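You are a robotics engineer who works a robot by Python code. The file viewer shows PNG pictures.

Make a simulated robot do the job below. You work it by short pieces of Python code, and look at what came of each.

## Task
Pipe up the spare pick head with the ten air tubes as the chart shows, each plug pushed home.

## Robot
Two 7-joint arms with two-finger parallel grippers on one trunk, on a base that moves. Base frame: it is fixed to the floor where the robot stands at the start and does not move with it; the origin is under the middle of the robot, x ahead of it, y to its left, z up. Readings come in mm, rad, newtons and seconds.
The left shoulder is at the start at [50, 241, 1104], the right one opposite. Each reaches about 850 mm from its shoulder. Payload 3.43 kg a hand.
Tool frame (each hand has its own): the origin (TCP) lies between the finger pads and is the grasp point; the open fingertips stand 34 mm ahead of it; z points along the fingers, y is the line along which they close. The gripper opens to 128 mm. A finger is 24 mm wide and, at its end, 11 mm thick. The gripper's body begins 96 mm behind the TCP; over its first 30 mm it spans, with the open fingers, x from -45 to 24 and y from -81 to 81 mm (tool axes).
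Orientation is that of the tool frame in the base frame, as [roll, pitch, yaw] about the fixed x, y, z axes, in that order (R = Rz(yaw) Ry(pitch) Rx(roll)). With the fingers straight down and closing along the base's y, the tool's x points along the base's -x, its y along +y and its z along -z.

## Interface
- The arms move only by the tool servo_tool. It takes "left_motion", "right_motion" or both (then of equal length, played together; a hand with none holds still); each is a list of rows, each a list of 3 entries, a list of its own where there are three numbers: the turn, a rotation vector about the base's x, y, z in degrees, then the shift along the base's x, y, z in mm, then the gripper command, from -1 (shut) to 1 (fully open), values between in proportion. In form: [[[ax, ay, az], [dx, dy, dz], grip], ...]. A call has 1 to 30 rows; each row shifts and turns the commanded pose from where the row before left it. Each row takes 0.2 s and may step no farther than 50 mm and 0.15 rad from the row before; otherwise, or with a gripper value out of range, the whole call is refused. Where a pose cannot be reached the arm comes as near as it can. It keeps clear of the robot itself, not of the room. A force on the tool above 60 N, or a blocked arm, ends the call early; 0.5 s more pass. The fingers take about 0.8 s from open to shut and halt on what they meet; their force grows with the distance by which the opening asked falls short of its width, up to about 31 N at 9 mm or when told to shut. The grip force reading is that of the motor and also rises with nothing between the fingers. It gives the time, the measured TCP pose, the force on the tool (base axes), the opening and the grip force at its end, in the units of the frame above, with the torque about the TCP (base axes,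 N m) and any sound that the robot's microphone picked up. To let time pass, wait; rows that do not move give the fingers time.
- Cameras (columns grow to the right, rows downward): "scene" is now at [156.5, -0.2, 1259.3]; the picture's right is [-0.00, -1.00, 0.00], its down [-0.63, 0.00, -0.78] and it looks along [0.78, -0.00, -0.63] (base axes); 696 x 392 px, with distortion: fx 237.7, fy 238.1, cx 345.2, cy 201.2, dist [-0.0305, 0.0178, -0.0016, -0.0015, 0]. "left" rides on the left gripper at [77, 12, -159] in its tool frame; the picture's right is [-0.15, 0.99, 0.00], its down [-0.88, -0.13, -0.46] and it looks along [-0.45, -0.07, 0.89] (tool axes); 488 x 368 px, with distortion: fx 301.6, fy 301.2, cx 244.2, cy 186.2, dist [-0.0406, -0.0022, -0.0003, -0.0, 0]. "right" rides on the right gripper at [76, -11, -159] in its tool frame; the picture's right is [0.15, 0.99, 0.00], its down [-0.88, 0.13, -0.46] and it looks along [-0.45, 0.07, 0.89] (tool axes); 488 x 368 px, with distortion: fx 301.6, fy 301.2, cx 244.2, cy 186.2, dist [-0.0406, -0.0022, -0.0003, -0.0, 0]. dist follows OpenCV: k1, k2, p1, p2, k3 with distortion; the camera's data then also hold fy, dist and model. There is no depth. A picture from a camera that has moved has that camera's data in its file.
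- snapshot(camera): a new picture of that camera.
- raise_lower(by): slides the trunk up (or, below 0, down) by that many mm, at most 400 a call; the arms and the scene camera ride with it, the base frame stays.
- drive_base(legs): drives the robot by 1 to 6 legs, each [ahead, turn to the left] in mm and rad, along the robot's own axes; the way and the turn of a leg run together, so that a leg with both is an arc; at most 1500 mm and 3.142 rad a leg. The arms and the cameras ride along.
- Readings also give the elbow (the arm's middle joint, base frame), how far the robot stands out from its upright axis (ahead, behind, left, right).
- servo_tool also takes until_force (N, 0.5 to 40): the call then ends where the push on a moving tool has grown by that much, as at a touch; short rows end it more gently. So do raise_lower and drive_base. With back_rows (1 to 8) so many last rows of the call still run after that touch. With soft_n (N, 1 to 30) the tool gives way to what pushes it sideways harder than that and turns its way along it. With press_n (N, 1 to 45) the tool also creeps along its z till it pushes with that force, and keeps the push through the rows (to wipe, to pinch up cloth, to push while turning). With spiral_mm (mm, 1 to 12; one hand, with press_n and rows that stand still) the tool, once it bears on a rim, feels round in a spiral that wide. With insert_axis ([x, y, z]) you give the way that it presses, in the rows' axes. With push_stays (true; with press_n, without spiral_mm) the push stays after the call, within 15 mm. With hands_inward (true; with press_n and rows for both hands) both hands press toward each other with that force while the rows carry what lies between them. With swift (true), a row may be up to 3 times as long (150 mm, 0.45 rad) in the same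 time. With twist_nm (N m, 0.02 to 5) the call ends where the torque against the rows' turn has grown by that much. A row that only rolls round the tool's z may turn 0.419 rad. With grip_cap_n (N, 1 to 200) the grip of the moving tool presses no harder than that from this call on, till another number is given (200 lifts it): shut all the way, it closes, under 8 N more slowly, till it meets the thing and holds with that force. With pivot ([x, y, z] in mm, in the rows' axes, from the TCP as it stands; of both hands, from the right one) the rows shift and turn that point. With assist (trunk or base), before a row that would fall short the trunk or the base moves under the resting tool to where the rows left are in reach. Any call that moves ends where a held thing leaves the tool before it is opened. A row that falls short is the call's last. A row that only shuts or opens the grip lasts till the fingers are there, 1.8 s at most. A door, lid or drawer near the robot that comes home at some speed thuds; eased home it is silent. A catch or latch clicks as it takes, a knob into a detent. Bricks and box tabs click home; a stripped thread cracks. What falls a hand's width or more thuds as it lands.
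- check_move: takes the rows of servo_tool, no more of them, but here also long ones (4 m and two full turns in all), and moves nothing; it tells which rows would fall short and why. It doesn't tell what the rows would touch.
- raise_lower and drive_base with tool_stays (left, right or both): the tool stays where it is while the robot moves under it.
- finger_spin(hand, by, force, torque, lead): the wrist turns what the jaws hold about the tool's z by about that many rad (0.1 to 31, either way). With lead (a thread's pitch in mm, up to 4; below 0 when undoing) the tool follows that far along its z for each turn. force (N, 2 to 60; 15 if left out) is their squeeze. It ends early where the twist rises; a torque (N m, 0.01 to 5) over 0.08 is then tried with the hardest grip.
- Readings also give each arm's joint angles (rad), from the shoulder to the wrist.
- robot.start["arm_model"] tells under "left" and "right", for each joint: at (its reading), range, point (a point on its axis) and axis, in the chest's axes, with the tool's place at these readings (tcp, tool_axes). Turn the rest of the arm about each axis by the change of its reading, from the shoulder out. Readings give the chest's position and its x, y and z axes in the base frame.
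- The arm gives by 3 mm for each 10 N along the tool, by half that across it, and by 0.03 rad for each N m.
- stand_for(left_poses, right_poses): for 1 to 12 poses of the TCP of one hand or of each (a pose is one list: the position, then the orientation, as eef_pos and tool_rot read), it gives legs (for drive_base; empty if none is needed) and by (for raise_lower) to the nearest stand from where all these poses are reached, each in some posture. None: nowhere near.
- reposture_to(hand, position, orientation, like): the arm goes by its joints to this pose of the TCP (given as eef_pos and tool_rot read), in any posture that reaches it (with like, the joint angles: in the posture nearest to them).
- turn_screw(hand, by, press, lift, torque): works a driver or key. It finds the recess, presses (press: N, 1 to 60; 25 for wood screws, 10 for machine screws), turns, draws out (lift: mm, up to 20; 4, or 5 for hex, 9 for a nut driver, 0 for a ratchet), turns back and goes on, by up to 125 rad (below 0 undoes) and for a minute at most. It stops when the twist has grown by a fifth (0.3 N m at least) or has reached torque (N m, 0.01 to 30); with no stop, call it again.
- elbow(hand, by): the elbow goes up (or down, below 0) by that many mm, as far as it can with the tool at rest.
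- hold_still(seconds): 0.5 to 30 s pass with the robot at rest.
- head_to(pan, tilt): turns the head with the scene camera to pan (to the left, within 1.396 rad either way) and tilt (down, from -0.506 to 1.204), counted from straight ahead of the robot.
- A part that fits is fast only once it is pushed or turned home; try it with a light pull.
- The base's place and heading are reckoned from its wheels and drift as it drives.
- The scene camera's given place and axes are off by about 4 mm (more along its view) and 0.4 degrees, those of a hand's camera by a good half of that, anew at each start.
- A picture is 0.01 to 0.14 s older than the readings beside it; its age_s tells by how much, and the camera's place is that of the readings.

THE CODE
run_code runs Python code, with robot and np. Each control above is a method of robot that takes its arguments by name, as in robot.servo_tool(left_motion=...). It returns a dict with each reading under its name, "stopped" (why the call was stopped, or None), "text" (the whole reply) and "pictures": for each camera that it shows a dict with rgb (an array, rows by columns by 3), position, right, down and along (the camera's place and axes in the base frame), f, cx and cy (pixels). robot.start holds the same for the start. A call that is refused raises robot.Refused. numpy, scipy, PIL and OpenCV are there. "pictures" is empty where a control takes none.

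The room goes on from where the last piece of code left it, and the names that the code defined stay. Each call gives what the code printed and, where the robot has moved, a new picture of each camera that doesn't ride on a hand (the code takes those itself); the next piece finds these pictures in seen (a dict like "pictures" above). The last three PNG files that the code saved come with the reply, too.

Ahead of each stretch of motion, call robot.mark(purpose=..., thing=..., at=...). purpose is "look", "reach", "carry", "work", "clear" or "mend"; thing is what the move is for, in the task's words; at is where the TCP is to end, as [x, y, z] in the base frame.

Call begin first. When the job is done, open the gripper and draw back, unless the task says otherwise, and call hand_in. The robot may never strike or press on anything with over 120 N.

Request:
begin()

```text
The code runs in /workdir/runs/start0.
clock: 0.0
left_eef_pos: [277.9, 126.4, 1158.0]
left_tool_rot: [-3.141, 0.001, -3.141]
left_contact_force: [-1.0, 0.1, 0.1]
left_ft_torque: [0.01, 0.0, 0.03]
left_grip_width: 127.9
left_gripper_force: 0.1
left_joint angles: [2.128, 0.567, -1.152, 1.904, -0.817, 2.011, -1.522]
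left_elbow: [275.5, 389.8, 1253.7]
right_eef_pos: [342.9, -146.9, 1092.5]
right_tool_rot: [3.139, -0.002, -3.14]
right_contact_force: [0.7, 0.7, 0.7]
right_ft_torque: [0.03, 0.03, 0.01]
right_grip_width: 128.0
right_gripper_force: 0.0
right_joint angles: [1.888, 0.637, -1.162, 1.925, -1.079, 2.011, -1.686]
right_elbow: [294.8, -410.0, 1191.2]
trunk travel left (down, up): [-275.0, 126.0]
robot x, y, heading: [-3.2, -0.2, -0.002]
stands out: [388.0, 280.0, 460.0, 478.0]
chest position: [-0.8, 0.5, 1102.8]
chest axes: [[1.0, 0.0, 0.0], [0.0, 1.0, 0.0], [0.0, 0.0, 1.0]]
head pan, tilt: [-0.003, 0.682]
at 0 s; pictures: scene
```

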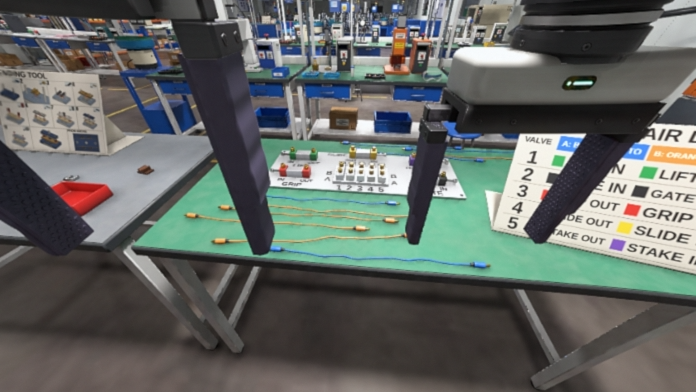

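```python
from PIL import Image
import cv2, json
print(robot.start.keys())
print(robot.start['arm_model'])
def save(p,name,s=2):
    im=Image.fromarray(p['rgb']); im=im.resize((int(im.width*s),int(im.height*s)),Image.LANCZOS); im.save(name)
for c in ['scene','left','right']:
    r=robot.snapshot(camera=c)
    p=r['pictures'][c]
    print({k:v for k,v in p.items() if k!='rgb'})
    save(p,c+'.png')
```

```text
dict_keys(['stopped', 'text', 'clock', 'left_eef_pos', 'left_tool_rot', 'left_contact_force', 'left_ft_torque', 'left_grip_width', 'left_gripper_force', 'left_joint angles', 'left_elbow', 'right_eef_pos', 'right_tool_rot', 'right_contact_force', 'right_ft_torque', 'right_grip_width', 'right_gripper_force', 'right_joint angles', 'right_elbow', 'trunk travel left (down, up)', 'robot x, y, heading', 'stands out', 'chest position', 'chest axes', 'head pan, tilt', 'pictures', 'arm_model'])
{'left': {'at': [2.12703, 0.56793, -1.15122, 1.90485, -0.81699, 2.00992, -1.52193], 'range': [[-1.15192, 2.96706], [-0.40143, 2.56563], [-2.56563, 2.56563], [0.03491, 2.51327], [-2.86234, 2.86234], [-2.00713, 2.00713], [-3.00197, 3.00197]], 'point': [[50.0, 176.8, 0.0], [50.0, 241.2, 0.0], [116.6, 291.2, 41.4], [276.0, 392.5, 150.1], [286.6, 310.8, 203.4], [277.7, 126.5, 290.2], [277.7, 126.4, 235.2]], 'axis': [[0.0, -1.0, 0.0], [-0.528, 0.0, 0.8493], [-0.7159, -0.5379, -0.4451], [0.6683, -0.3434, -0.6599], [0.0438, 0.9037, -0.4259], [0.9988, -0.0486, -0.0005], [0.0005, 0.0008, 1.0]], 'slides': [False, False, False, False, False, False, False], 'tcp': [277.6, 126.3, 54.2], 'tool_axes': [[-1.0, -0.0003, 0.0005], [-0.0003, 1.0, -0.0008], [-0.0005, -0.0008, -1.0]]}, 'right': {'at': [1.88775, 0.63617, -1.16221, 1.92562, -1.07844, 2.00992, -1.68599], 'range': [[-1.15192, 2.96706], [-0.40143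, 2.56563], [-2.56563, 2.56563], [0.03491, 2.51327], [-2.86234, 2.86234], [-2.00713, 2.00713], [-3.00197, 3.00197]], 'point': [[50.0, -176.7, 0.0], [50.0, -241.1, 0.0], [121.1, -296.4, 23.3], [294.8, -410.6, 88.7], [321.9, -330.3, 138.1], [343.1, -147.0, 225.0], [343.0, -146.9, 170.0]], 'axis': [[0.0, -1.0, 0.0], [0.3117, 0.0, -0.9502], [0.7643, -0.5941, 0.2507], [-0.5103, -0.3196, 0.7984], [0.1041, 0.8986, 0.4263], [-0.9935, 0.1138, 0.0027], [-0.0026, 0.0015, -1.0]], 'slides': [False, False, False, False, False, False, False], 'tcp': [342.5, -146.6, -11.0], 'tool_axes': [[-1.0, -0.0011, 0.0026], [-0.0011, 1.0, 0.0015], [-0.0026, 0.0015, -1.0]]}}
{'position': array([ 1.5650e+02, -2.0000e-01,  1.2593e+03]), 'right': array([-0.0028, -1.    ,  0.    ]), 'down': array([-0.631 ,  0.0017, -0.7758]), 'along': array([ 0.7758, -0.0021, -0.631 ]), 'f': 237.7, 'cx': 345.2, 'cy': 201.2, 'fy': 238.1, 'dist': array([-0.0305,  0.0178, -0.0016, -0.0015,  0.    ]), 'model': 'radial', 'age_s': 0.027}
{'position': array([ 201.9,  137.4, 1318.7]), 'right': array([ 1.463e-01,  9.893e-01, -5.000e-04]), 'down': array([ 0.8804, -0.13  ,  0.456 ]), 'along': array([ 0.4511, -0.0672, -0.89  ]), 'f': 301.6, 'cx': 244.2, 'cy': 186.2, 'fy': 301.2, 'dist': array([-0.0406, -0.0022, -0.0003, -0.    ,  0.    ]), 'model': 'radial', 'age_s': 0.03}
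{'position': array([ 266.9, -158.3, 1251.4]), 'right': array([-0.1476,  0.9891,  0.0023]), 'down': array([0.8819, 0.1305, 0.4532]), 'along': array([ 0.4478,  0.0689, -0.8915]), 'f': 301.6, 'cx': 244.2, 'cy': 186.2, 'fy': 301.2, 'dist': array([-0.0406, -0.0022, -0.0003, -0.    ,  0.    ]), 'model': 'radial', 'age_s': 0.041}
at 0 s; pictures: scene.png, left.png, right.png
```

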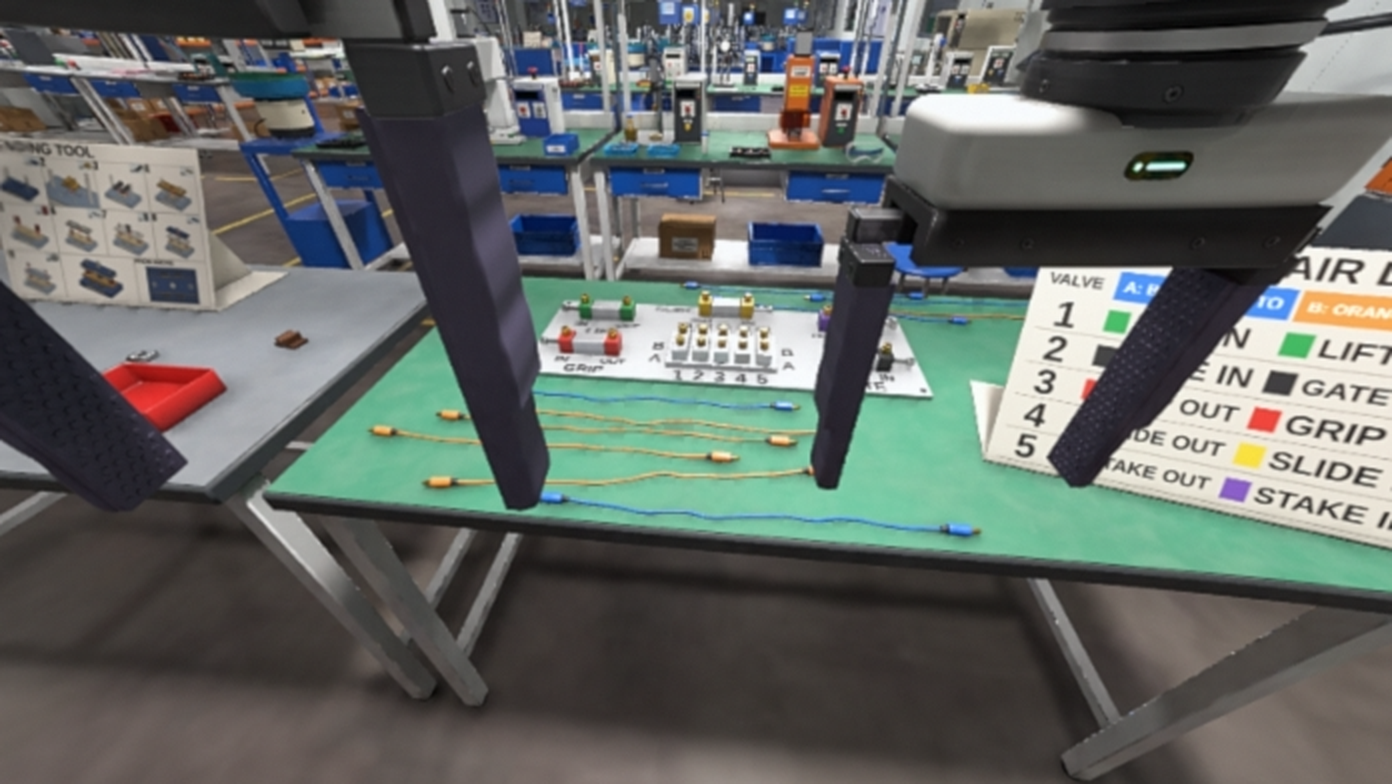

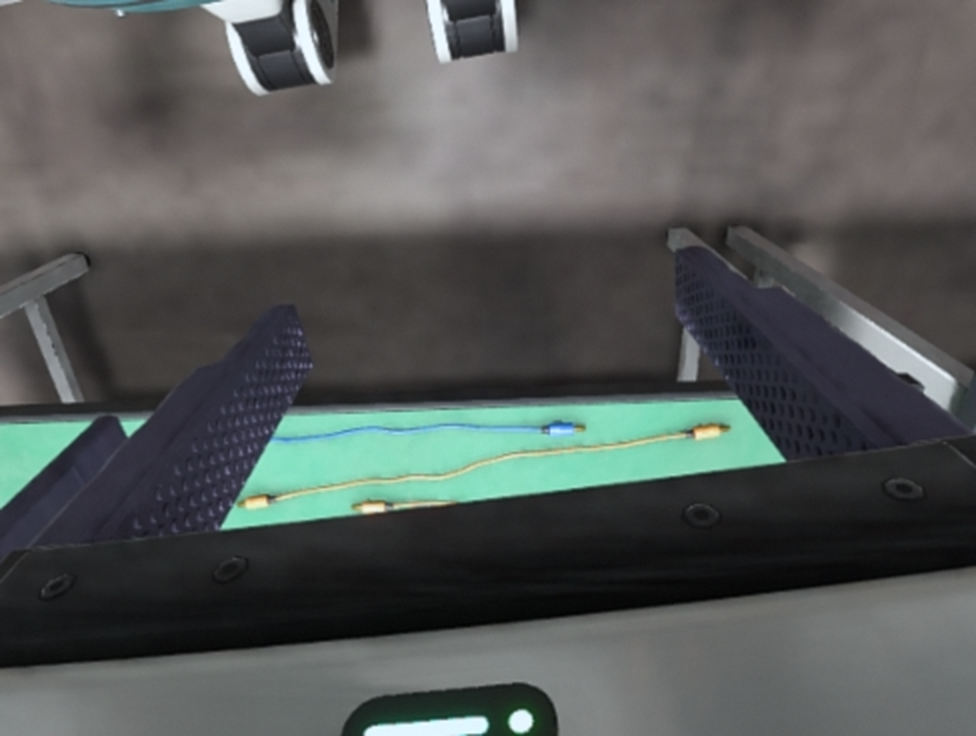

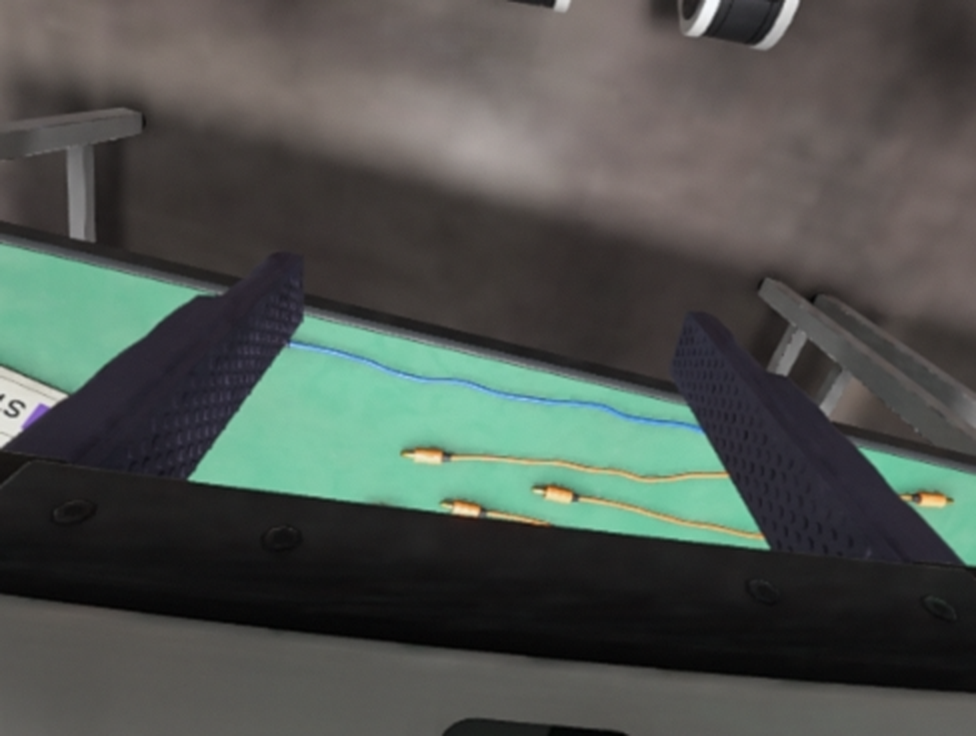

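```python
from scipy.spatial.transform import Rotation as Rot
P0={c:robot.snapshot(camera=c)['pictures'][c] for c in ['scene','left','right']}
def Kof(p): return np.array([[p['f'],0,p['cx']],[0,p['fy'],p['cy']],[0,0,1.]])
def Rof(p): return np.array([p['right'],p['down'],p['along']],float).T
def ray(p,u,v):
    n=cv2.undistortPoints(np.array([[[u,v]]],float),Kof(p),np.array(p['dist'],float))[0,0]
    d=Rof(p)@np.array([n[0],n[1],1]); return np.array(p['position'],float),d/np.linalg.norm(d)
def onz(p,u,v,z):
    o,d=ray(p,u,v); return o+d*(z-o[2])/d[2]
def proj(p,X):
    X=np.atleast_2d(np.array(X,float)); c=(X-p['position'])@Rof(p)
    return cv2.projectPoints(c,np.zeros(3),np.zeros(3),Kof(p),np.array(p['dist'],float))[0][:,0]
def tri(obs):
    A=np.zeros((3,3));b=np.zeros(3);rs=[]
    for p,u,v in obs:
        o,d=ray(p,u,v);M=np.eye(3)-np.outer(d,d);A+=M;b+=M@o;rs.append((o,M))
    X=np.linalg.solve(A,b); return X,[round(float(np.linalg.norm(M@(X-o))),1) for o,M in rs]
np.set_printoptions(precision=1,suppress=True,linewidth=160)
s,l,r=P0['scene'],P0['left'],P0['right']
print(tri([(s,219.5,241),(l,353,215.5),(r,466,249)]))
print(tri([(l,128,250.5),(r,213.5,227.5)]))
print(tri([(s,360,228),(l,186,253),(r,279,246.5)]))
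def crop(p,box,name,s=4):
    im=Image.fromarray(p['rgb']).crop(box); im=im.resize((int(im.width*s),int(im.height*s)),Image.BICUBIC); im.save(name)
crop(s,(250,130,500,230),'a.png',6)
```

```text
(array([553.4, 306.9, 813.8]), [5.3, 3.1, 3.0])
(array([ 571.1, -165.6,  818.6]), [0.3, 0.3])
(array([596. , -43.5, 815.1]), [4.4, 2.8, 2.0])
at 0 s; pictures: a.png
```

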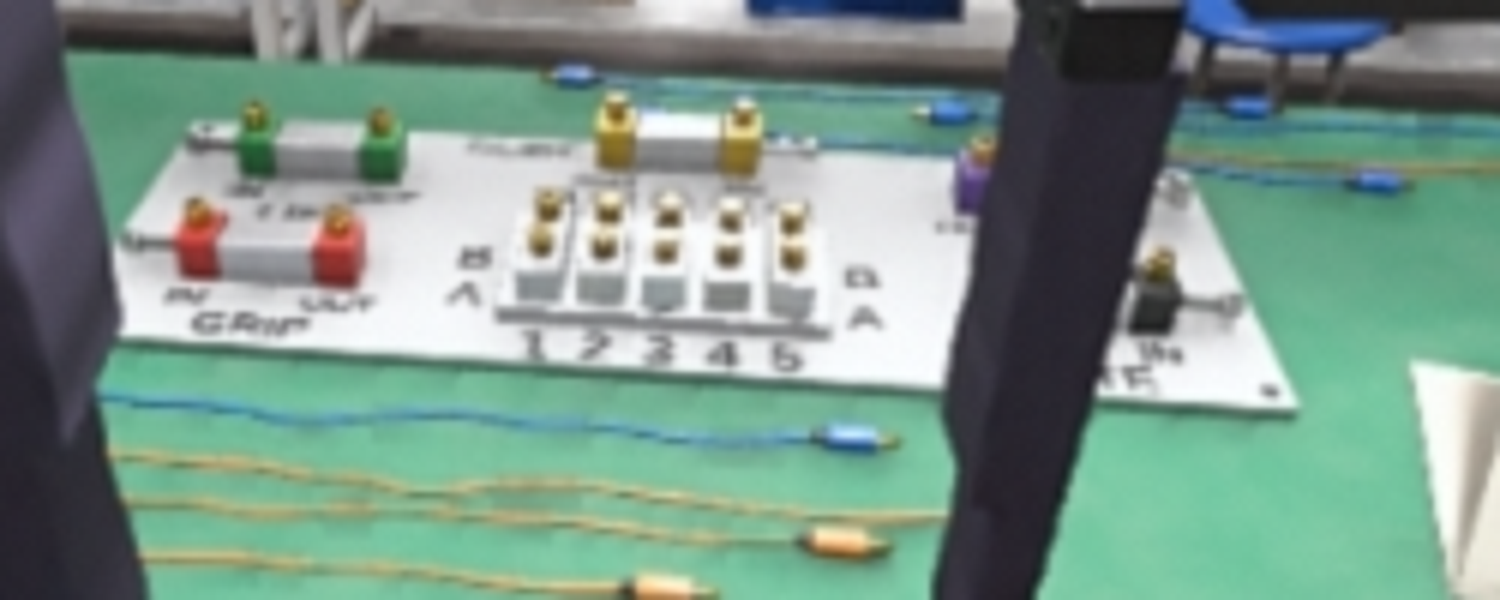

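```python
for n,(u,v,z) in dict(tFL=(134,245,810),tFR=(696,298,810),tB1=(262,138,810),tB2=(515,150,810),pFR=(466,198,815),pFL=(268,186,815),pBL=(283,150,815),pBR=(446,158,815),A1=(340,169,860),A5=(382,172,860),B1=(341,163,860),B5=(382,165,860),gripIn=(283,164,860),slide1=(353,146,860),gateIn=(443,173,860),
  b1=(346,142.5,817),b2=(408,148.5,817),b3=(458,147.5,817),b4=(479,160,817),chart1=(492,229,810),chart2=(696,272,810),chart3=(486,191,810),
  p1=(276,249,817),p2=(480,265,817),p3=(219,241,817),p4=(190,215,817),p5=(224,207,817),p6=(392,203,817),p7=(390,220,817)).items():
    print(n,onz(s,u,v,z))
print(robot.start['text'])
```

```text
tFL [538.5 517.9 810. ]
tFR [ 402.7 -693.1  810. ]
tB1 [1156.   368.4  810. ]
tB2 [1040.8 -706.3  810. ]
pFR [ 716.6 -368.8  815. ]
pFL [780.7 246.6 815. ]
pBL [1030.1  248.3  815. ]
pBR [ 963.8 -390.   815. ]
A1 [810.1  14.6 860. ]
A5 [ 792.1 -117.5  860. ]
B1 [847.9  11.8 860. ]
B5 [ 834.8 -122.8  860. ]
gripIn [842.1 203.1 860. ]
slide1 [972.8 -31.6 860. ]
gateIn [ 786.2 -308.8  860. ]
b1 [1093.6   -6.2  817. ]
b2 [1038.6 -258.3  817. ]
b3 [1048.5 -468.   817. ]
b4 [ 945.1 -509.8  817. ]
chart1 [ 590.8 -390.   810. ]
chart2 [ 461.5 -761.8  810. ]
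chart3 [ 758.5 -452.   810. ]
p1 [521.3 162.8 817. ]
p2 [ 473.1 -302.9  817. ]
p3 [545.9 308.8 817. ]
p4 [640.3 428.2 817. ]
p5 [674.4 346.8 817. ]
p6 [ 691.5 -138.7  817. ]
p7 [ 619.8 -122.1  817. ]
clock: 0.0
left_eef_pos: [277.9, 126.4, 1158.0]
left_tool_rot: [-3.141, 0.001, -3.141]
left_contact_force: [-1.0, 0.1, 0.1]
left_ft_torque: [0.01, 0.0, 0.03]
left_grip_width: 127.9
left_gripper_force: 0.1
left_joint angles: [2.128, 0.567, -1.152, 1.904, -0.817, 2.011, -1.522]
left_elbow: [275.5, 389.8, 1253.7]
right_eef_pos: [342.9, -146.9, 1092.5]
right_tool_rot: [3.139, -0.002, -3.14]
right_contact_force: [0.7, 0.7, 0.7]
right_ft_torque: [0.03, 0.03, 0.01]
right_grip_width: 128.0
right_gripper_force: 0.0
right_joint angles: [1.888, 0.637, -1.162, 1.925, -1.079, 2.011, -1.686]
right_elbow: [294.8, -410.0, 1191.2]
trunk travel left (down, up): [-275.0, 126.0]
robot x, y, heading: [-3.2, -0.2, -0.002]
stands out: [388.0, 280.0, 460.0, 478.0]
chest position: [-0.8, 0.5, 1102.8]
chest axes: [[1.0, 0.0, 0.0], [0.0, 1.0, 0.0], [0.0, 0.0, 1.0]]
head pan, tilt: [-0.003, 0.682]
at 0 s; pictures: none, as the robot has not moved
```

```python
from scipy.optimize import least_squares
AM=robot.start['arm_model']
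def rv(v): return Rot.from_rotvec(v).as_matrix()
def rodr(a,t):
    K=np.array([[0,-a[2],a[1]],[a[2],0,-a[0]],[-a[1],a[0],0]]); return np.eye(3)+np.sin(t)*K+(1-np.cos(t))*K@K
MD={h:dict(at=np.array(AM[h]['at']),rg=np.array(AM[h]['range']),pt=np.array(AM[h]['point'],float),ax=np.array([np.array(a)/np.linalg.norm(a) for a in AM[h]['axis']]),tcp=np.array(AM[h]['tcp'],float),R=np.array(AM[h]['tool_axes'],float).T) for h in AM}
def fk(h,q,full=False):
    m=MD[h];R=np.eye(3);t=np.zeros(3);pts=[];axs=[]
    for i in range(7):
        pts.append(R@m['pt'][i]+t);axs.append(R@m['ax'][i])
        Ri=rodr(m['ax'][i],q[i]-m['at'][i]); t=t+R@(m['pt'][i]-Ri@m['pt'][i]); R=R@Ri
    if full: return R@m['tcp']+t,R@m['R'],np.array(pts),np.array(axs)
    return R@m['tcp']+t,R@m['R']
def ik(h,p,R,q0,it=60,marg=0.05):
    m=MD[h];q=np.array(q0,float);lo=m['rg'][:,0]+marg;hi=m['rg'][:,1]-marg;mid=(lo+hi)/2;w=(hi-lo)/2
    for k in range(it):
        pp,RR,pts,axs=fk(h,q,True)
        e=np.r_[(p-pp)/300,Rot.from_matrix(R@RR.T).as_rotvec()]
        J=np.vstack([np.cross(axs,pp-pts).T/300,axs.T])
        Ji=J.T@np.linalg.inv(J@J.T+1e-3*np.eye(6))
        g=-((q-mid)/w)**5*0.25 if k<it-12 else np.zeros(7)
        dq=Ji@e+(np.eye(7)-Ji@J)@g
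        dq*=min(1,0.4/max(1e-9,np.abs(dq).max()))
        q=np.clip(q+dq,lo,hi)
    pp,RR=fk(h,q)
    return q,np.linalg.norm(p-pp)+300*np.linalg.norm(Rot.from_matrix(R@RR.T).as_rotvec())
print(fk('left',np.zeros(7),True)[2],fk('left',np.zeros(7)))
print(fk('right',np.zeros(7),True)[2],fk('right',np.zeros(7)))
for u,v in [(130,47),(160,42),(225,31),(255,26),(70,8),(20,0)]: print(onz(l,u,v,30),onz(l,u,v,200))
```

```text
[[  50.   176.8    0. ]
 [  50.   241.2    0. ]
 [  50.   241.2  -93. ]
 [  70.   241.2 -310. ]
 [  50.1  241.2 -406.1]
 [  50.1  241.2 -610. ]
 [  50.1  241.1 -665. ]] (array([  50.1,  241.2, -846. ]), array([[-1., -0.,  0.],
       [-0.,  1., -0.],
       [-0., -0., -1.]]))
[[  50.  -176.7    0. ]
 [  50.  -241.1    0. ]
 [  50.  -241.1  -93. ]
 [  70.  -241.2 -310. ]
 [  50.  -241.1 -406.1]
 [  50.  -241.2 -610. ]
 [  50.  -241.1 -665. ]] (array([  50. , -241.1, -846. ]), array([[-1.,  0.,  0.],
       [ 0.,  1., -0.],
       [-0., -0., -1.]]))
[ 180.8 -313.9   30. ] [ 183.6 -254.4  200. ]
[ 182.1 -192.    30. ] [ 184.7 -148.5  200. ]
[182.5  65.2  30. ] [185.1  74.7 200. ]
[182.3 181.2  30. ] [184.8 175.4 200. ]
[  11.  -499.5   30. ] [  36.2 -415.5  200. ]
[ -49.7 -681.    30. ] [ -16.5 -573.   200. ]
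at 0 s; pictures: none, as the robot has not moved
```

```python
Z=np.array([0,0,1.])
def toolR(az,tilt,camup):
    # fingers point toward azimuth az (deg), tilt from straight down (deg); camup: camera on the upper side
    a=np.array([np.cos(np.radians(az)),np.sin(np.radians(az)),0]);t=np.radians(tilt)
    z=a*np.sin(t)-Z*np.cos(t); x=(a*np.cos(t)+Z*np.sin(t))*(1 if camup else -1)
    return np.array([x,np.cross(z,x),z]).T
def bestik(h,p,R):
    best=None
    for j7 in (-2,0,2):
      for q0 in ([0.6,0.6,-0.6,1.5,0,0.5,j7],[1.5,0.6,-1.1,1.6,-1,1.5,j7]):
        q,e=ik(h,p,R,q0,40)
        if e<2:
            m=MD[h]['rg'];mg=np.min(np.minimum(q-m[:,0],m[:,1]-q))
            if best is None or mg>best[1]: best=(q,mg)
    return best
import time;t0=time.time()
for name,az,cu in [('pick nose left camup',90,1),('pick nose left camdown',90,0),('pick nose right camup',-90,1),('pick nose right camdown',-90,0),('ins fwd camup',0,1),('ins fwd camdown',0,0)]:
    print(name,'right hand; rows x, cols y=400..-500')
    for x in (250,400,550,620,700):
        row=[]
        for y in (400,250,100,-50,-200,-350,-500):
            b=bestik('right',np.array([x,y,(835 if name[0]=='p' else 900)-1150.]),toolR(az,45,cu))
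            row.append('    -    ' if b is None else '%.2f/%+.1f'%(b[1],b[0][6]))
        print(x,' '.join(row))
print(time.time()-t0)
```

```text
pick nose left camup right hand; rows x, cols y=400..-500
250     -     0.37/+0.3 0.28/+2.5 0.08/+2.5 0.19/-1.3 0.55/-2.1 0.65/-2.4
400     -     0.36/-0.2 0.75/-0.3 0.59/+2.4 0.67/+1.9 0.77/-1.7 0.37/-2.1
550     -         -     0.59/-1.0 0.95/-1.2 0.81/-1.5 0.49/-1.8     -    
620     -         -         -     0.63/-1.4 0.44/-1.7     -         -    
700     -         -         -         -         -         -         -    
pick nose left camdown right hand; rows x, cols y=400..-500
250     -     0.37/+0.2 0.28/-0.4 0.08/-0.6 0.19/+1.8 0.55/+0.9 0.71/+0.7
400     -     0.36/-0.3 0.75/-0.3 0.59/-0.8 0.67/-1.2 0.79/+1.4 0.39/+1.0
550     -         -     0.59/+2.1 0.96/+2.0 0.88/+1.6 0.52/+1.3     -    
620     -         -         -     0.63/+1.7 0.44/+1.5     -         -    
700     -         -         -         -         -         -         -    
pick nose right camup right hand; rows x, cols y=400..-500
250     -         -         -     0.11/-2.7 0.32/+0.4 0.10/-2.1 0.14/-0.2
400     -         -         -     0.12/-0.1 0.24/-0.1 0.18/-0.3 0.27/-2.2
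550     -         -         -         -     0.21/+2.5 0.29/+2.4 0.43/+2.2
620     -         -         -         -         -     0.40/+2.1 0.54/+1.9
700     -         -         -         -         -         -         -    
pick nose right camdown right hand; rows x, cols y=400..-500
250     -         -         -     0.09/+0.4 0.33/+0.4 0.10/+1.1 0.14/-0.6
400     -         -         -     0.14/-0.1 0.28/-0.1 0.23/-0.3 0.26/-0.7
550     -         -         -         -     0.24/-0.6 0.33/-0.7 0.45/-1.0
620     -         -         -         -         -     0.41/-1.0 0.54/-1.2
700     -         -         -         -         -         -         -    
ins fwd camup right hand; rows x, cols y=400..-500
250     -         -         -         -         -         -     0.17/+2.6
400     -         -     0.19/-1.0 0.18/-0.9     -         -     0.37/-1.1
550     -         -     0.32/-1.7 0.61/-1.3 0.44/-1.9 0.50/-2.2 0.80/+0.4
620     -         -     0.26/-1.8 0.64/-1.9 0.73/-2.0 0.75/-2.3 1.00/+0.3
700     -         -     0.07/-2.1 0.61/-2.0 0.90/-2.1 0.73/+0.7 0.97/+0.0
ins fwd camdown right hand; rows x, cols y=400..-500
250     -         -         -         -         -         -     0.17/-0.5
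400     -         -     0.14/-0.9 0.18/+0.4     -         -     0.37/+1.6
550     -         -     0.33/+1.6 0.53/+1.5 0.44/+1.3 0.50/+0.5 0.80/+0.3
620     -         -     0.27/+1.4 0.70/+1.4 0.73/+1.2 0.78/+0.4 1.08/+0.1
700     -         -     0.07/+1.1 0.62/+1.2 0.94/+1.1 0.90/+0.3 0.97/-0.0
10.52511739730835
at 0 s; pictures: none, as the robot has not moved
```

```python
from scipy.interpolate import CubicSpline, PchipInterpolator
from scipy.spatial.transform import RotationSpline, Slerp
ST=dict(robot.start)
def upd(r):
    ST.update({k:v for k,v in r.items() if k!='pictures'}); return r
def pose(h): return np.array(ST[h+'_eef_pos'],float),Rot.from_euler('xyz',ST[h+'_tool_rot']).as_matrix()
GR={'left':1.,'right':1.}
def gcmd(w): return float(np.clip(w/64.-1,-1,1))
def dense(h,wps,start=None,N=60):
    p,R=start if start is not None else pose(h)
    P=[p]+[np.array(w[0],float) for w in wps];Rs=[R]+[w[1] for w in wps]
    d=[max(np.linalg.norm(P[i+1]-P[i]),300*np.linalg.norm(Rot.from_matrix(Rs[i+1]@Rs[i].T).as_rotvec()),1e-3) for i in range(len(wps))]
    s=np.r_[0,np.cumsum(d)]
    ss=np.linspace(0,s[-1],N*len(wps)+1)
    pp=PchipInterpolator(s,np.array(P))(ss)
    RR=Slerp(s,Rot.from_matrix(np.array(Rs)))(ss)
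    G=[GR[h]]
    for w in wps: G.append(w[2] if len(w)>2 and w[2] is not None else G[-1])
    return pp,RR,np.interp(ss,s,G)
def cost(D,v,w):
    pp,RR,g=D
    dl=np.linalg.norm(np.diff(pp,axis=0),axis=1)/v; dr=(RR[1:]*RR[:-1].inv()).magnitude()/w
    return np.r_[0,np.cumsum(np.maximum(np.maximum(dl,dr),1e-6))]
def mkrows(D,v=40,w=0.135,n=None):
    pp,RR,g=D;c=cost(D,v,w)
    if n is None: n=int(np.ceil(c[-1]+1.0))
    wt=np.ones(n)
    if n>=3: wt[0]=0.55;wt[-1]=0.45
    f=np.r_[0,np.cumsum(wt)]/wt.sum()*c[-1]; f[-1]=c[-1]
    P=np.array([np.interp(f,c,pp[:,i]) for i in range(3)]).T
    Rr=Slerp(c,RR)(np.clip(f,0,c[-1]));G=np.interp(f,c,g)
    return [[list(map(float,np.degrees((Rr[i+1]*Rr[i].inv()).as_rotvec()))),list(map(float,P[i+1]-P[i])),float(np.clip(G[i+1],-1,1))] for i in range(n)]
def brief(r,hs=('left','right')):
    print('t',r.get('clock'),'stopped',r.get('stopped'))
    for h in hs:
        print(h,'pos',r[h+'_eef_pos'],'F',r[h+'_contact_force'],'w',r[h+'_grip_width'],'gf',r[h+'_gripper_force'],'q',np.round(r[h+'_joint angles'],2).tolist())
    ex=[x for x in r['text'].split('\n') if not x.startswith(('left_','right_','clock','trunk tr','robot x','stands out','chest ','head pan'))]
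    print(' | '.join(ex))
def plan(v=40,w=0.135,**hw):
    Ds={h:dense(h,hw[h]) for h in hw}
    n=max(int(np.ceil(cost(D,v,w)[-1]+1.0)) for D in Ds.values())
    return {h:mkrows(Ds[h],v,w,n) for h in Ds}
def play(rows,quiet=False,**kw):
    n=len(next(iter(rows.values())))
    for i in range(0,n,30):
        r=upd(robot.servo_tool(**{h+'_motion':rows[h][i:i+30] for h in rows},**kw))
        for h in rows: GR[h]=rows[h][min(n,i+30)-1][2]
        if r['stopped']: break
    if not quiet: brief(r,tuple(rows))
    return r
def go(v=40,w=0.135,opts={},**hw): return play(plan(v,w,**hw),**opts)
def chk(rows):
    n=len(next(iter(rows.values())))
    r=robot.check_move(**{h+'_motion':rows[h][:30] for h in rows}); print(n,'rows:',r['text'][:700]); return r
def snap(c): return robot.snapshot(camera=c)['pictures'][c]
pl,Rl=pose('left');pr,Rr=pose('right')
rows=plan(left=[([290,400,1110],Rl,gcmd(40))],right=[([270,-440,1110],Rr,gcmd(40))])
chk(rows)
```

```text
9 rows: left hand would fall short: row 8, 9 (row 8: joint 1, 6 at its end (1 is at the shoulder); short by 27.0 mm and 0.0 rad; another posture of the arm reaches the last pose; with assist the robot looks for a place from which the rows are in reach)
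right hand would fall short: row 7, 8, 9 (row 7: joint 1, 6 at its end (1 is at the shoulder); short by 23.0 mm and 0.0 rad; another posture of the arm reaches the last pose; with assist the robot looks for a place from which the rows are in reach)
at 0 s; pictures: scene
```

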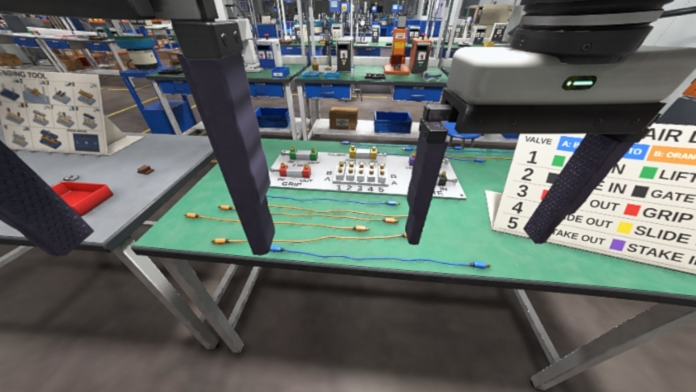

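```python
for z,x,y in [(960,280,330),(980,300,340),(940,260,320)]:
    rows=plan(left=[([x,y,z],Rl,gcmd(40))],right=[([x,-y,z],Rr,gcmd(40))])
    chk(rows)
```

```text
9 rows: every row is in reach
8 rows: every row is in reach
9 rows: every row is in reach
at 0 s; pictures: scene
```

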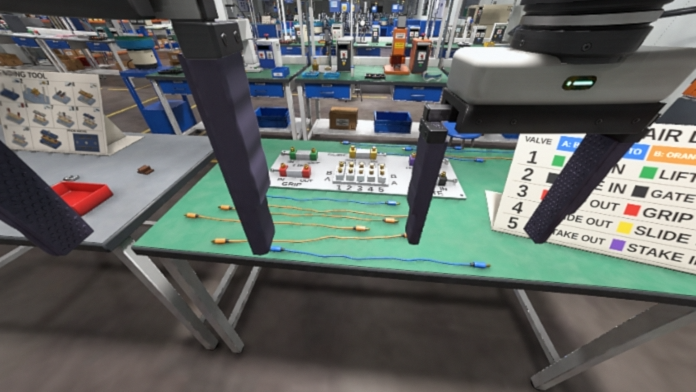

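```python
robot.mark(purpose='look',thing='chart and pick head',at=[260,-300,950])
r=go(left=[([260,300,950],Rl,gcmd(36))],right=[([260,-300,950],Rr,gcmd(36))])
print(r['stands out'],r['chest position'],r['left_elbow'],r['right_elbow'])
s1=snap('scene');save(s1,'a.png',2)
crop(s1,(480,110,696,290),'b.png',5)
crop(s1,(250,130,560,220),'c.png',5)
```

```text
t 2.1 stopped None
left pos [260.1, 298.1, 948.5] F [0.3, 0.5, -0.5] w 35.6 gf 0.0 q [1.84, 1.46, -1.48, 2.5, -1.26, 1.76, -2.08]
right pos [259.2, -299.6, 950.4] F [0.8, 0.1, -0.3] w 35.4 gf 0.0 q [1.79, 1.46, -1.42, 2.5, -1.26, 1.77, -2.08]
left joints allow a turn about the tool's z of: [0.873, -5.061] | right joints allow a turn about the tool's z of: [5.061, -0.873]
[307.0, 280.0, 608.0, 608.0] [1.4, 0.5, 1108.1] [104.7, 546.9, 1122.6] [99.1, -548.0, 1124.6]
at 2 s; pictures: scene, a.png, b.png, c.png
```

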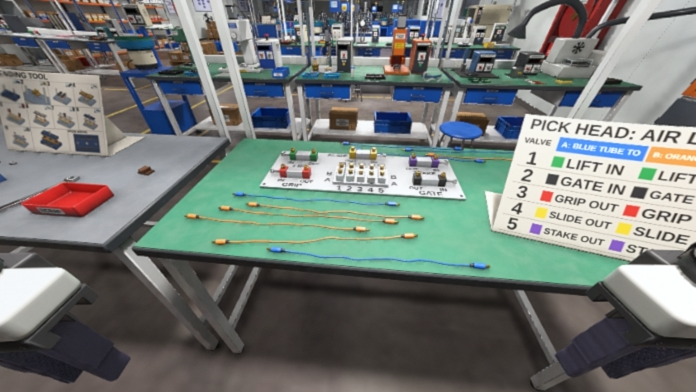

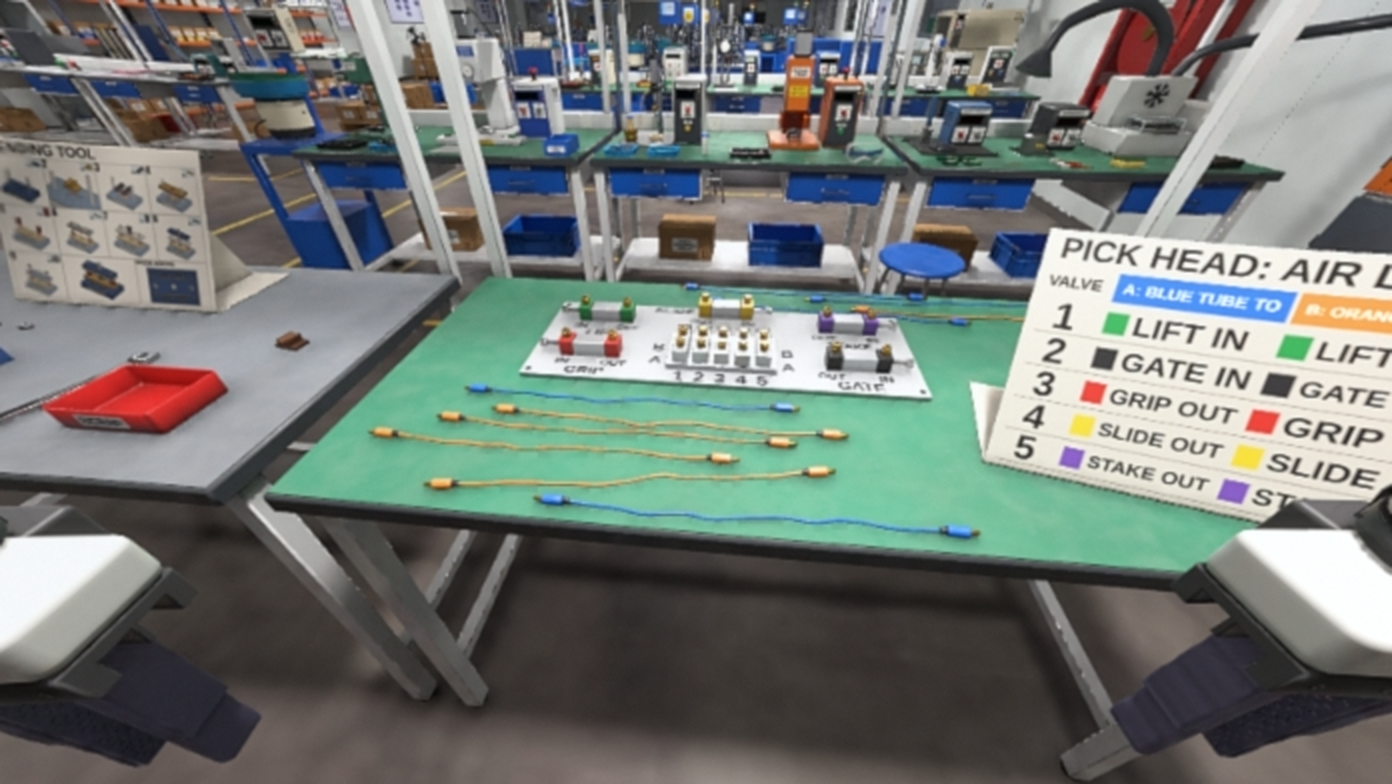

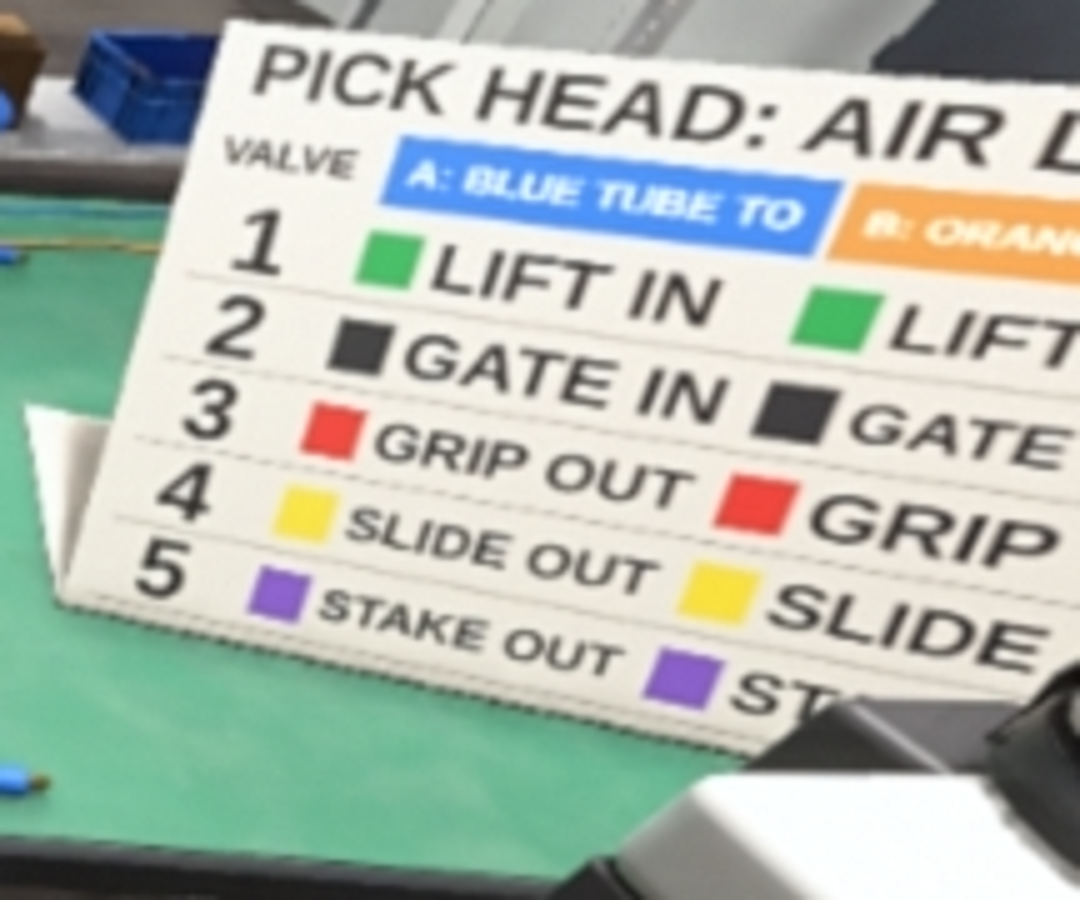

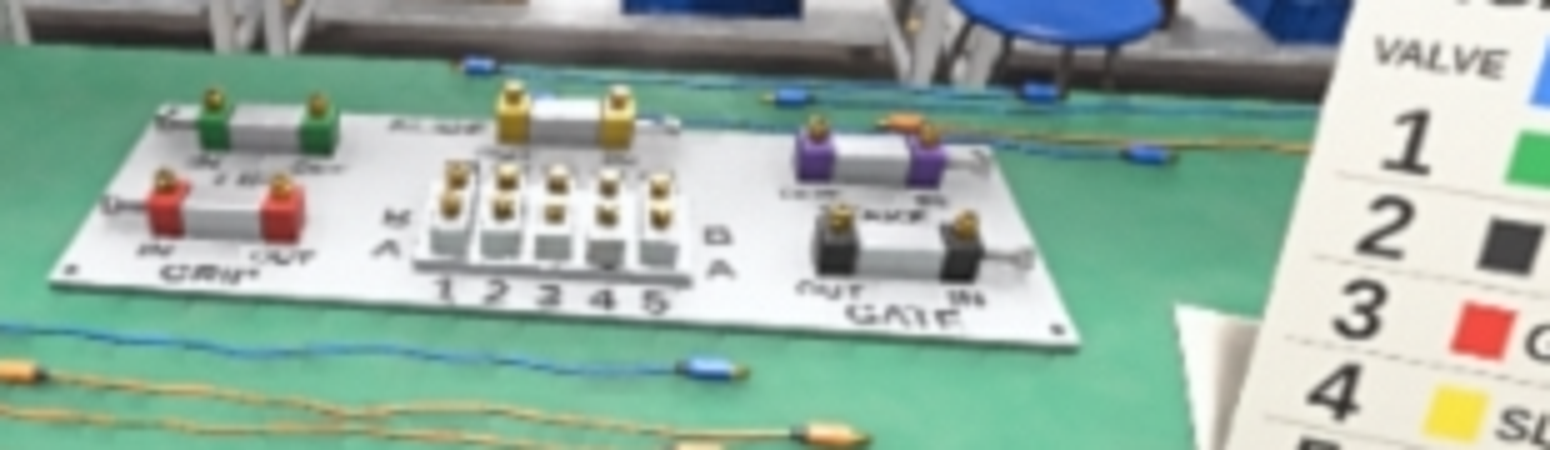

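```python
robot.mark(purpose='look',thing='chart',at=[260,-300,950])
r=upd(robot.head_to(pan=-0.6,tilt=0.75))
s2=snap('scene');save(s2,'a.png',2)
l2=snap('left');r2=snap('right')
Image.fromarray(np.hstack([l2['rgb'],r2['rgb']])).resize((1464,552),Image.LANCZOS).save('b.png')
print({k:v for k,v in s2.items() if k!='rgb'})
crop(s2,(300,90,560,260),'c.png',5)
```

```text
{'position': array([ 139.2,  -47.2, 1256.6]), 'right': array([-0.6, -0.8,  0. ]), 'down': array([-0.6,  0.4, -0.7]), 'along': array([ 0.6, -0.4, -0.7]), 'f': 237.7, 'cx': 345.2, 'cy': 201.2, 'fy': 238.1, 'dist': array([-0.,  0., -0., -0.,  0.]), 'model': 'radial', 'age_s': 0.04}
at 4 s; pictures: scene, a.png, b.png, c.png
```

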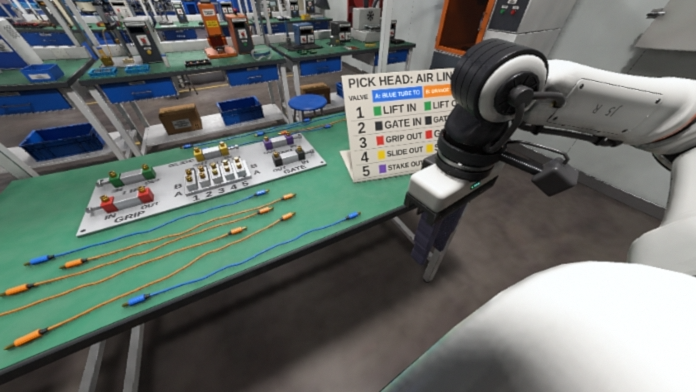

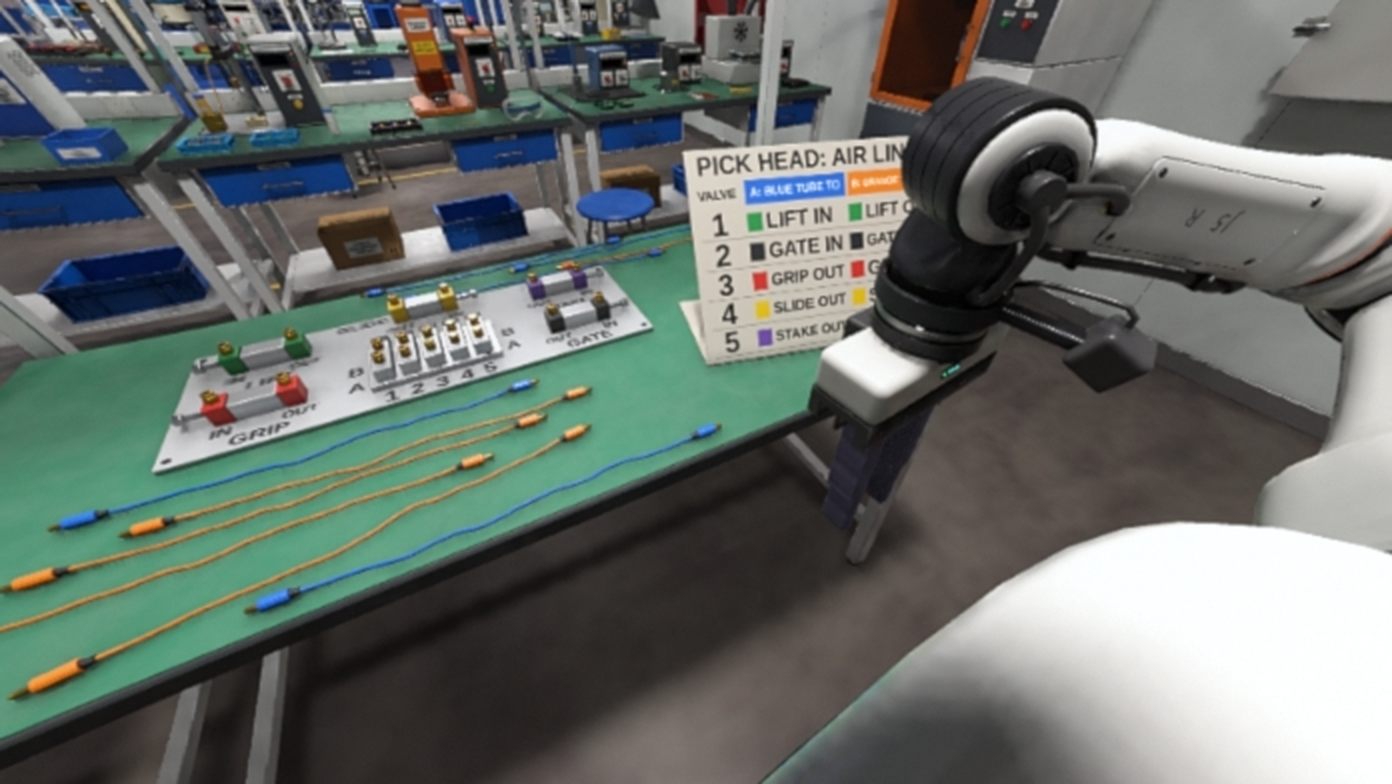

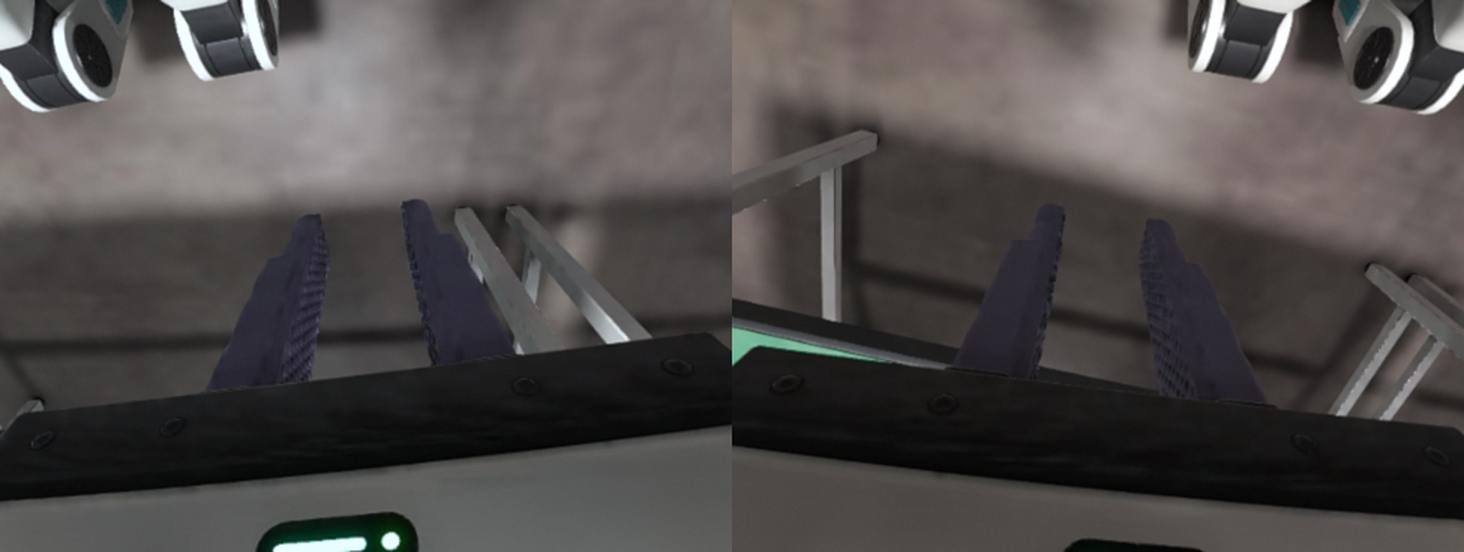

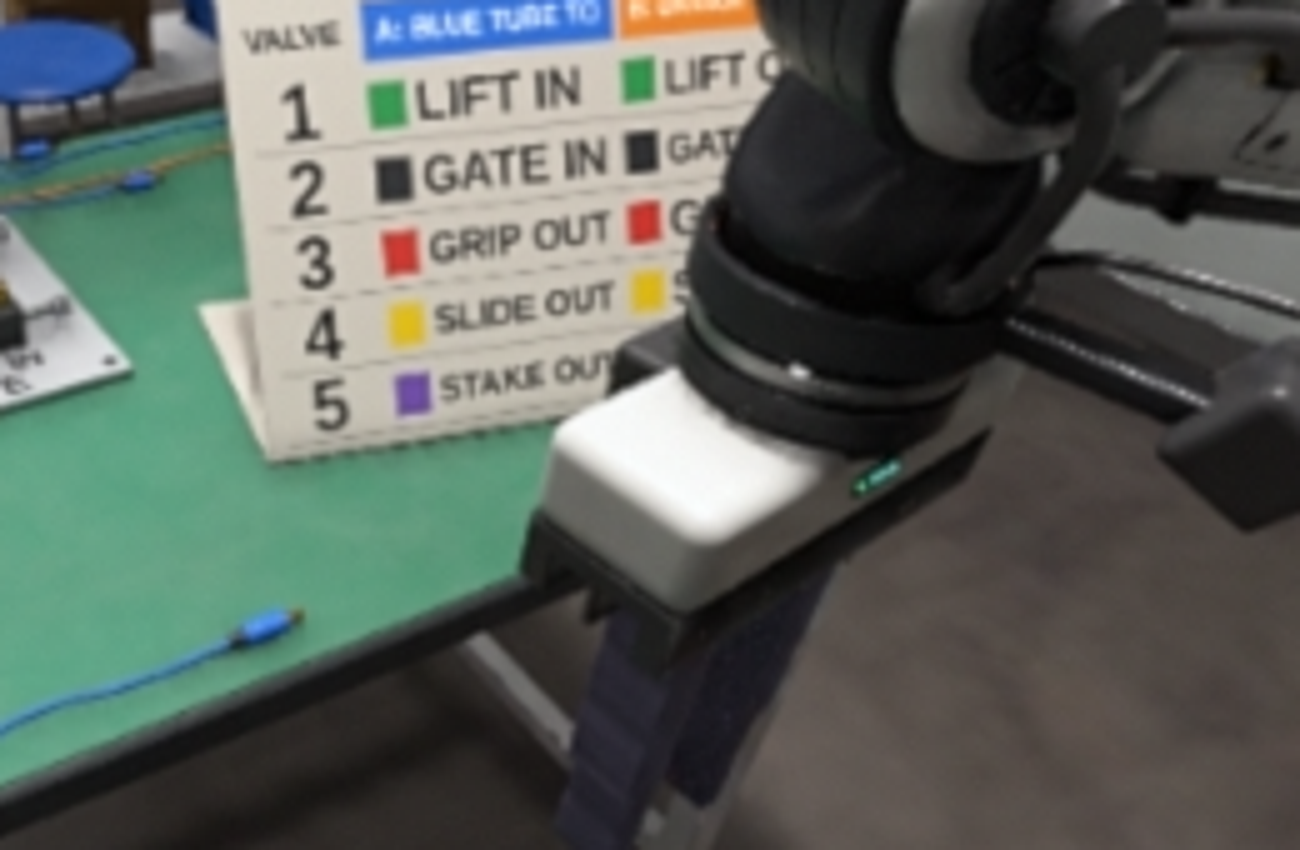

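```python
PSI=-0.112
nv=np.array([np.cos(PSI),np.sin(PSI),0]);tv=np.array([-np.sin(PSI),np.cos(PSI),0])
def nt(X): X=np.array(X);return np.array([X@nv,X@tv,X[2]])
def xy(n,t,z): return n*nv+t*tv+z*Z
c1=onz(s1,491.5,230,810);c3=onz(s1,485.5,191.5,810)
print(nt(c1),nt(c3))
o,d=ray(s1,525.5,114);m=np.cross(c3-c1,Z);X=o+d*((c1-o)@m)/(d@m);print('chart top left',nt(X))
print(nt(tri([(s1,525.5,114),(s2,341.5,75.5)])[0]),nt(onz(s2,353.5,182,810)),nt(onz(s2,339.5,151.5,810)),nt(onz(s2,410,175,810)))
def c5(u,v): return 250+u/5-0.5,130+v/5-0.5
for n,(u,v) in dict(F1l=(478,66),F1r=(1040,92),F2l=(790,97),F3l=(902,123),F4r=(1150,155),N1r=(710,369),N2r=(835,435)).items(): print(n,nt(onz(s1,*c5(u,v),817)))
for n,(u,v) in dict(FL=(50,284),FR=(1078,345),BL=(160,106),BR=(985,140)).items(): print(n,nt(onz(s1,*c5(u,v),815)))
for n,(u,v) in dict(A1=(451,205),A5=(659,213),B1=(457,172),B5=(659,183),grIN=(165,180),grOUT=(282,184),liIN=(213,98),liOUT=(318,101),slOUT=(514,92),slIN=(619,96),stOUT=(818,126),stIN=(928,132),gaOUT=(839,215),gaIN=(966,221)).items(): print(n,nt(onz(s1,*c5(u,v),858)))
print('table right leg',nt(onz(s2,428,280,0)), 'left', nt(onz(s1,236,352,0)))
for name,(u,v) in dict(a=(400,378),b=(470,318),c=(540,270),d=(600,261)).items(): print(name,onz(s2,u,v,1130),onz(s2,u,v,1080))
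crop(s2,(60,110,350,240),'a.png',5)
```

```text
[ 629.9 -320.9  810. ] [ 805.4 -364.2  810. ]
chart top left [ 776.7 -357.1 1065.7]
[ 754.2 -343.6 1073.1] [ 631.8 -318.   810. ] [ 807.1 -359.4  810. ] [ 579.6 -492.3  810. ]
F1l [1090.9  120.3  817. ]
F1r [1096.1 -347.   817. ]
F2l [1062.8 -139.2  817. ]
F3l [1027.8 -223.4  817. ]
F4r [ 997.7 -404.2  817. ]
N1r [704.7 -59.4 817. ]
N2r [ 654.5 -126.   817. ]
FL [747.4 361.1 815. ]
FR [ 754.4 -284.7  815. ]
BL [994.5 368.1 815. ]
BR [1011.  -284.5  815. ]
A1 [802.1 105.9 858. ]
A5 [807.2 -26.5 858. ]
B1 [843.6 107.2 858. ]
B5 [844.3 -26.9 858. ]
grIN [812.4 297.9 858. ]
grOUT [815.7 219.7 858. ]
liIN [930.3 299.4 858. ]
liOUT [933.9 221.2 858. ]
slOUT [964.1  79.4 858. ]
slIN [966.4   1.5 858. ]
stOUT [ 936.  -140.5  858. ]
stIN [ 936.  -217.4  858. ]
gaOUT [ 817.6 -140.5  858. ]
gaIN [ 819.4 -220.   858. ]
table right leg [ 526.5 -773.9    0. ] left [510.2 578.2   0. ]
a [ 144.1  -79.8 1130. ] [ 146.1  -92.6 1080. ]
b [ 142.1 -127.4 1130. ] [ 143.3 -159.  1080. ]
c [ 134.8 -186.8 1130. ] [ 133.1 -241.9 1080. ]
d [ 116.9 -224.1 1130. ] [ 108.1 -294.  1080. ]
at 4 s; pictures: a.png
```

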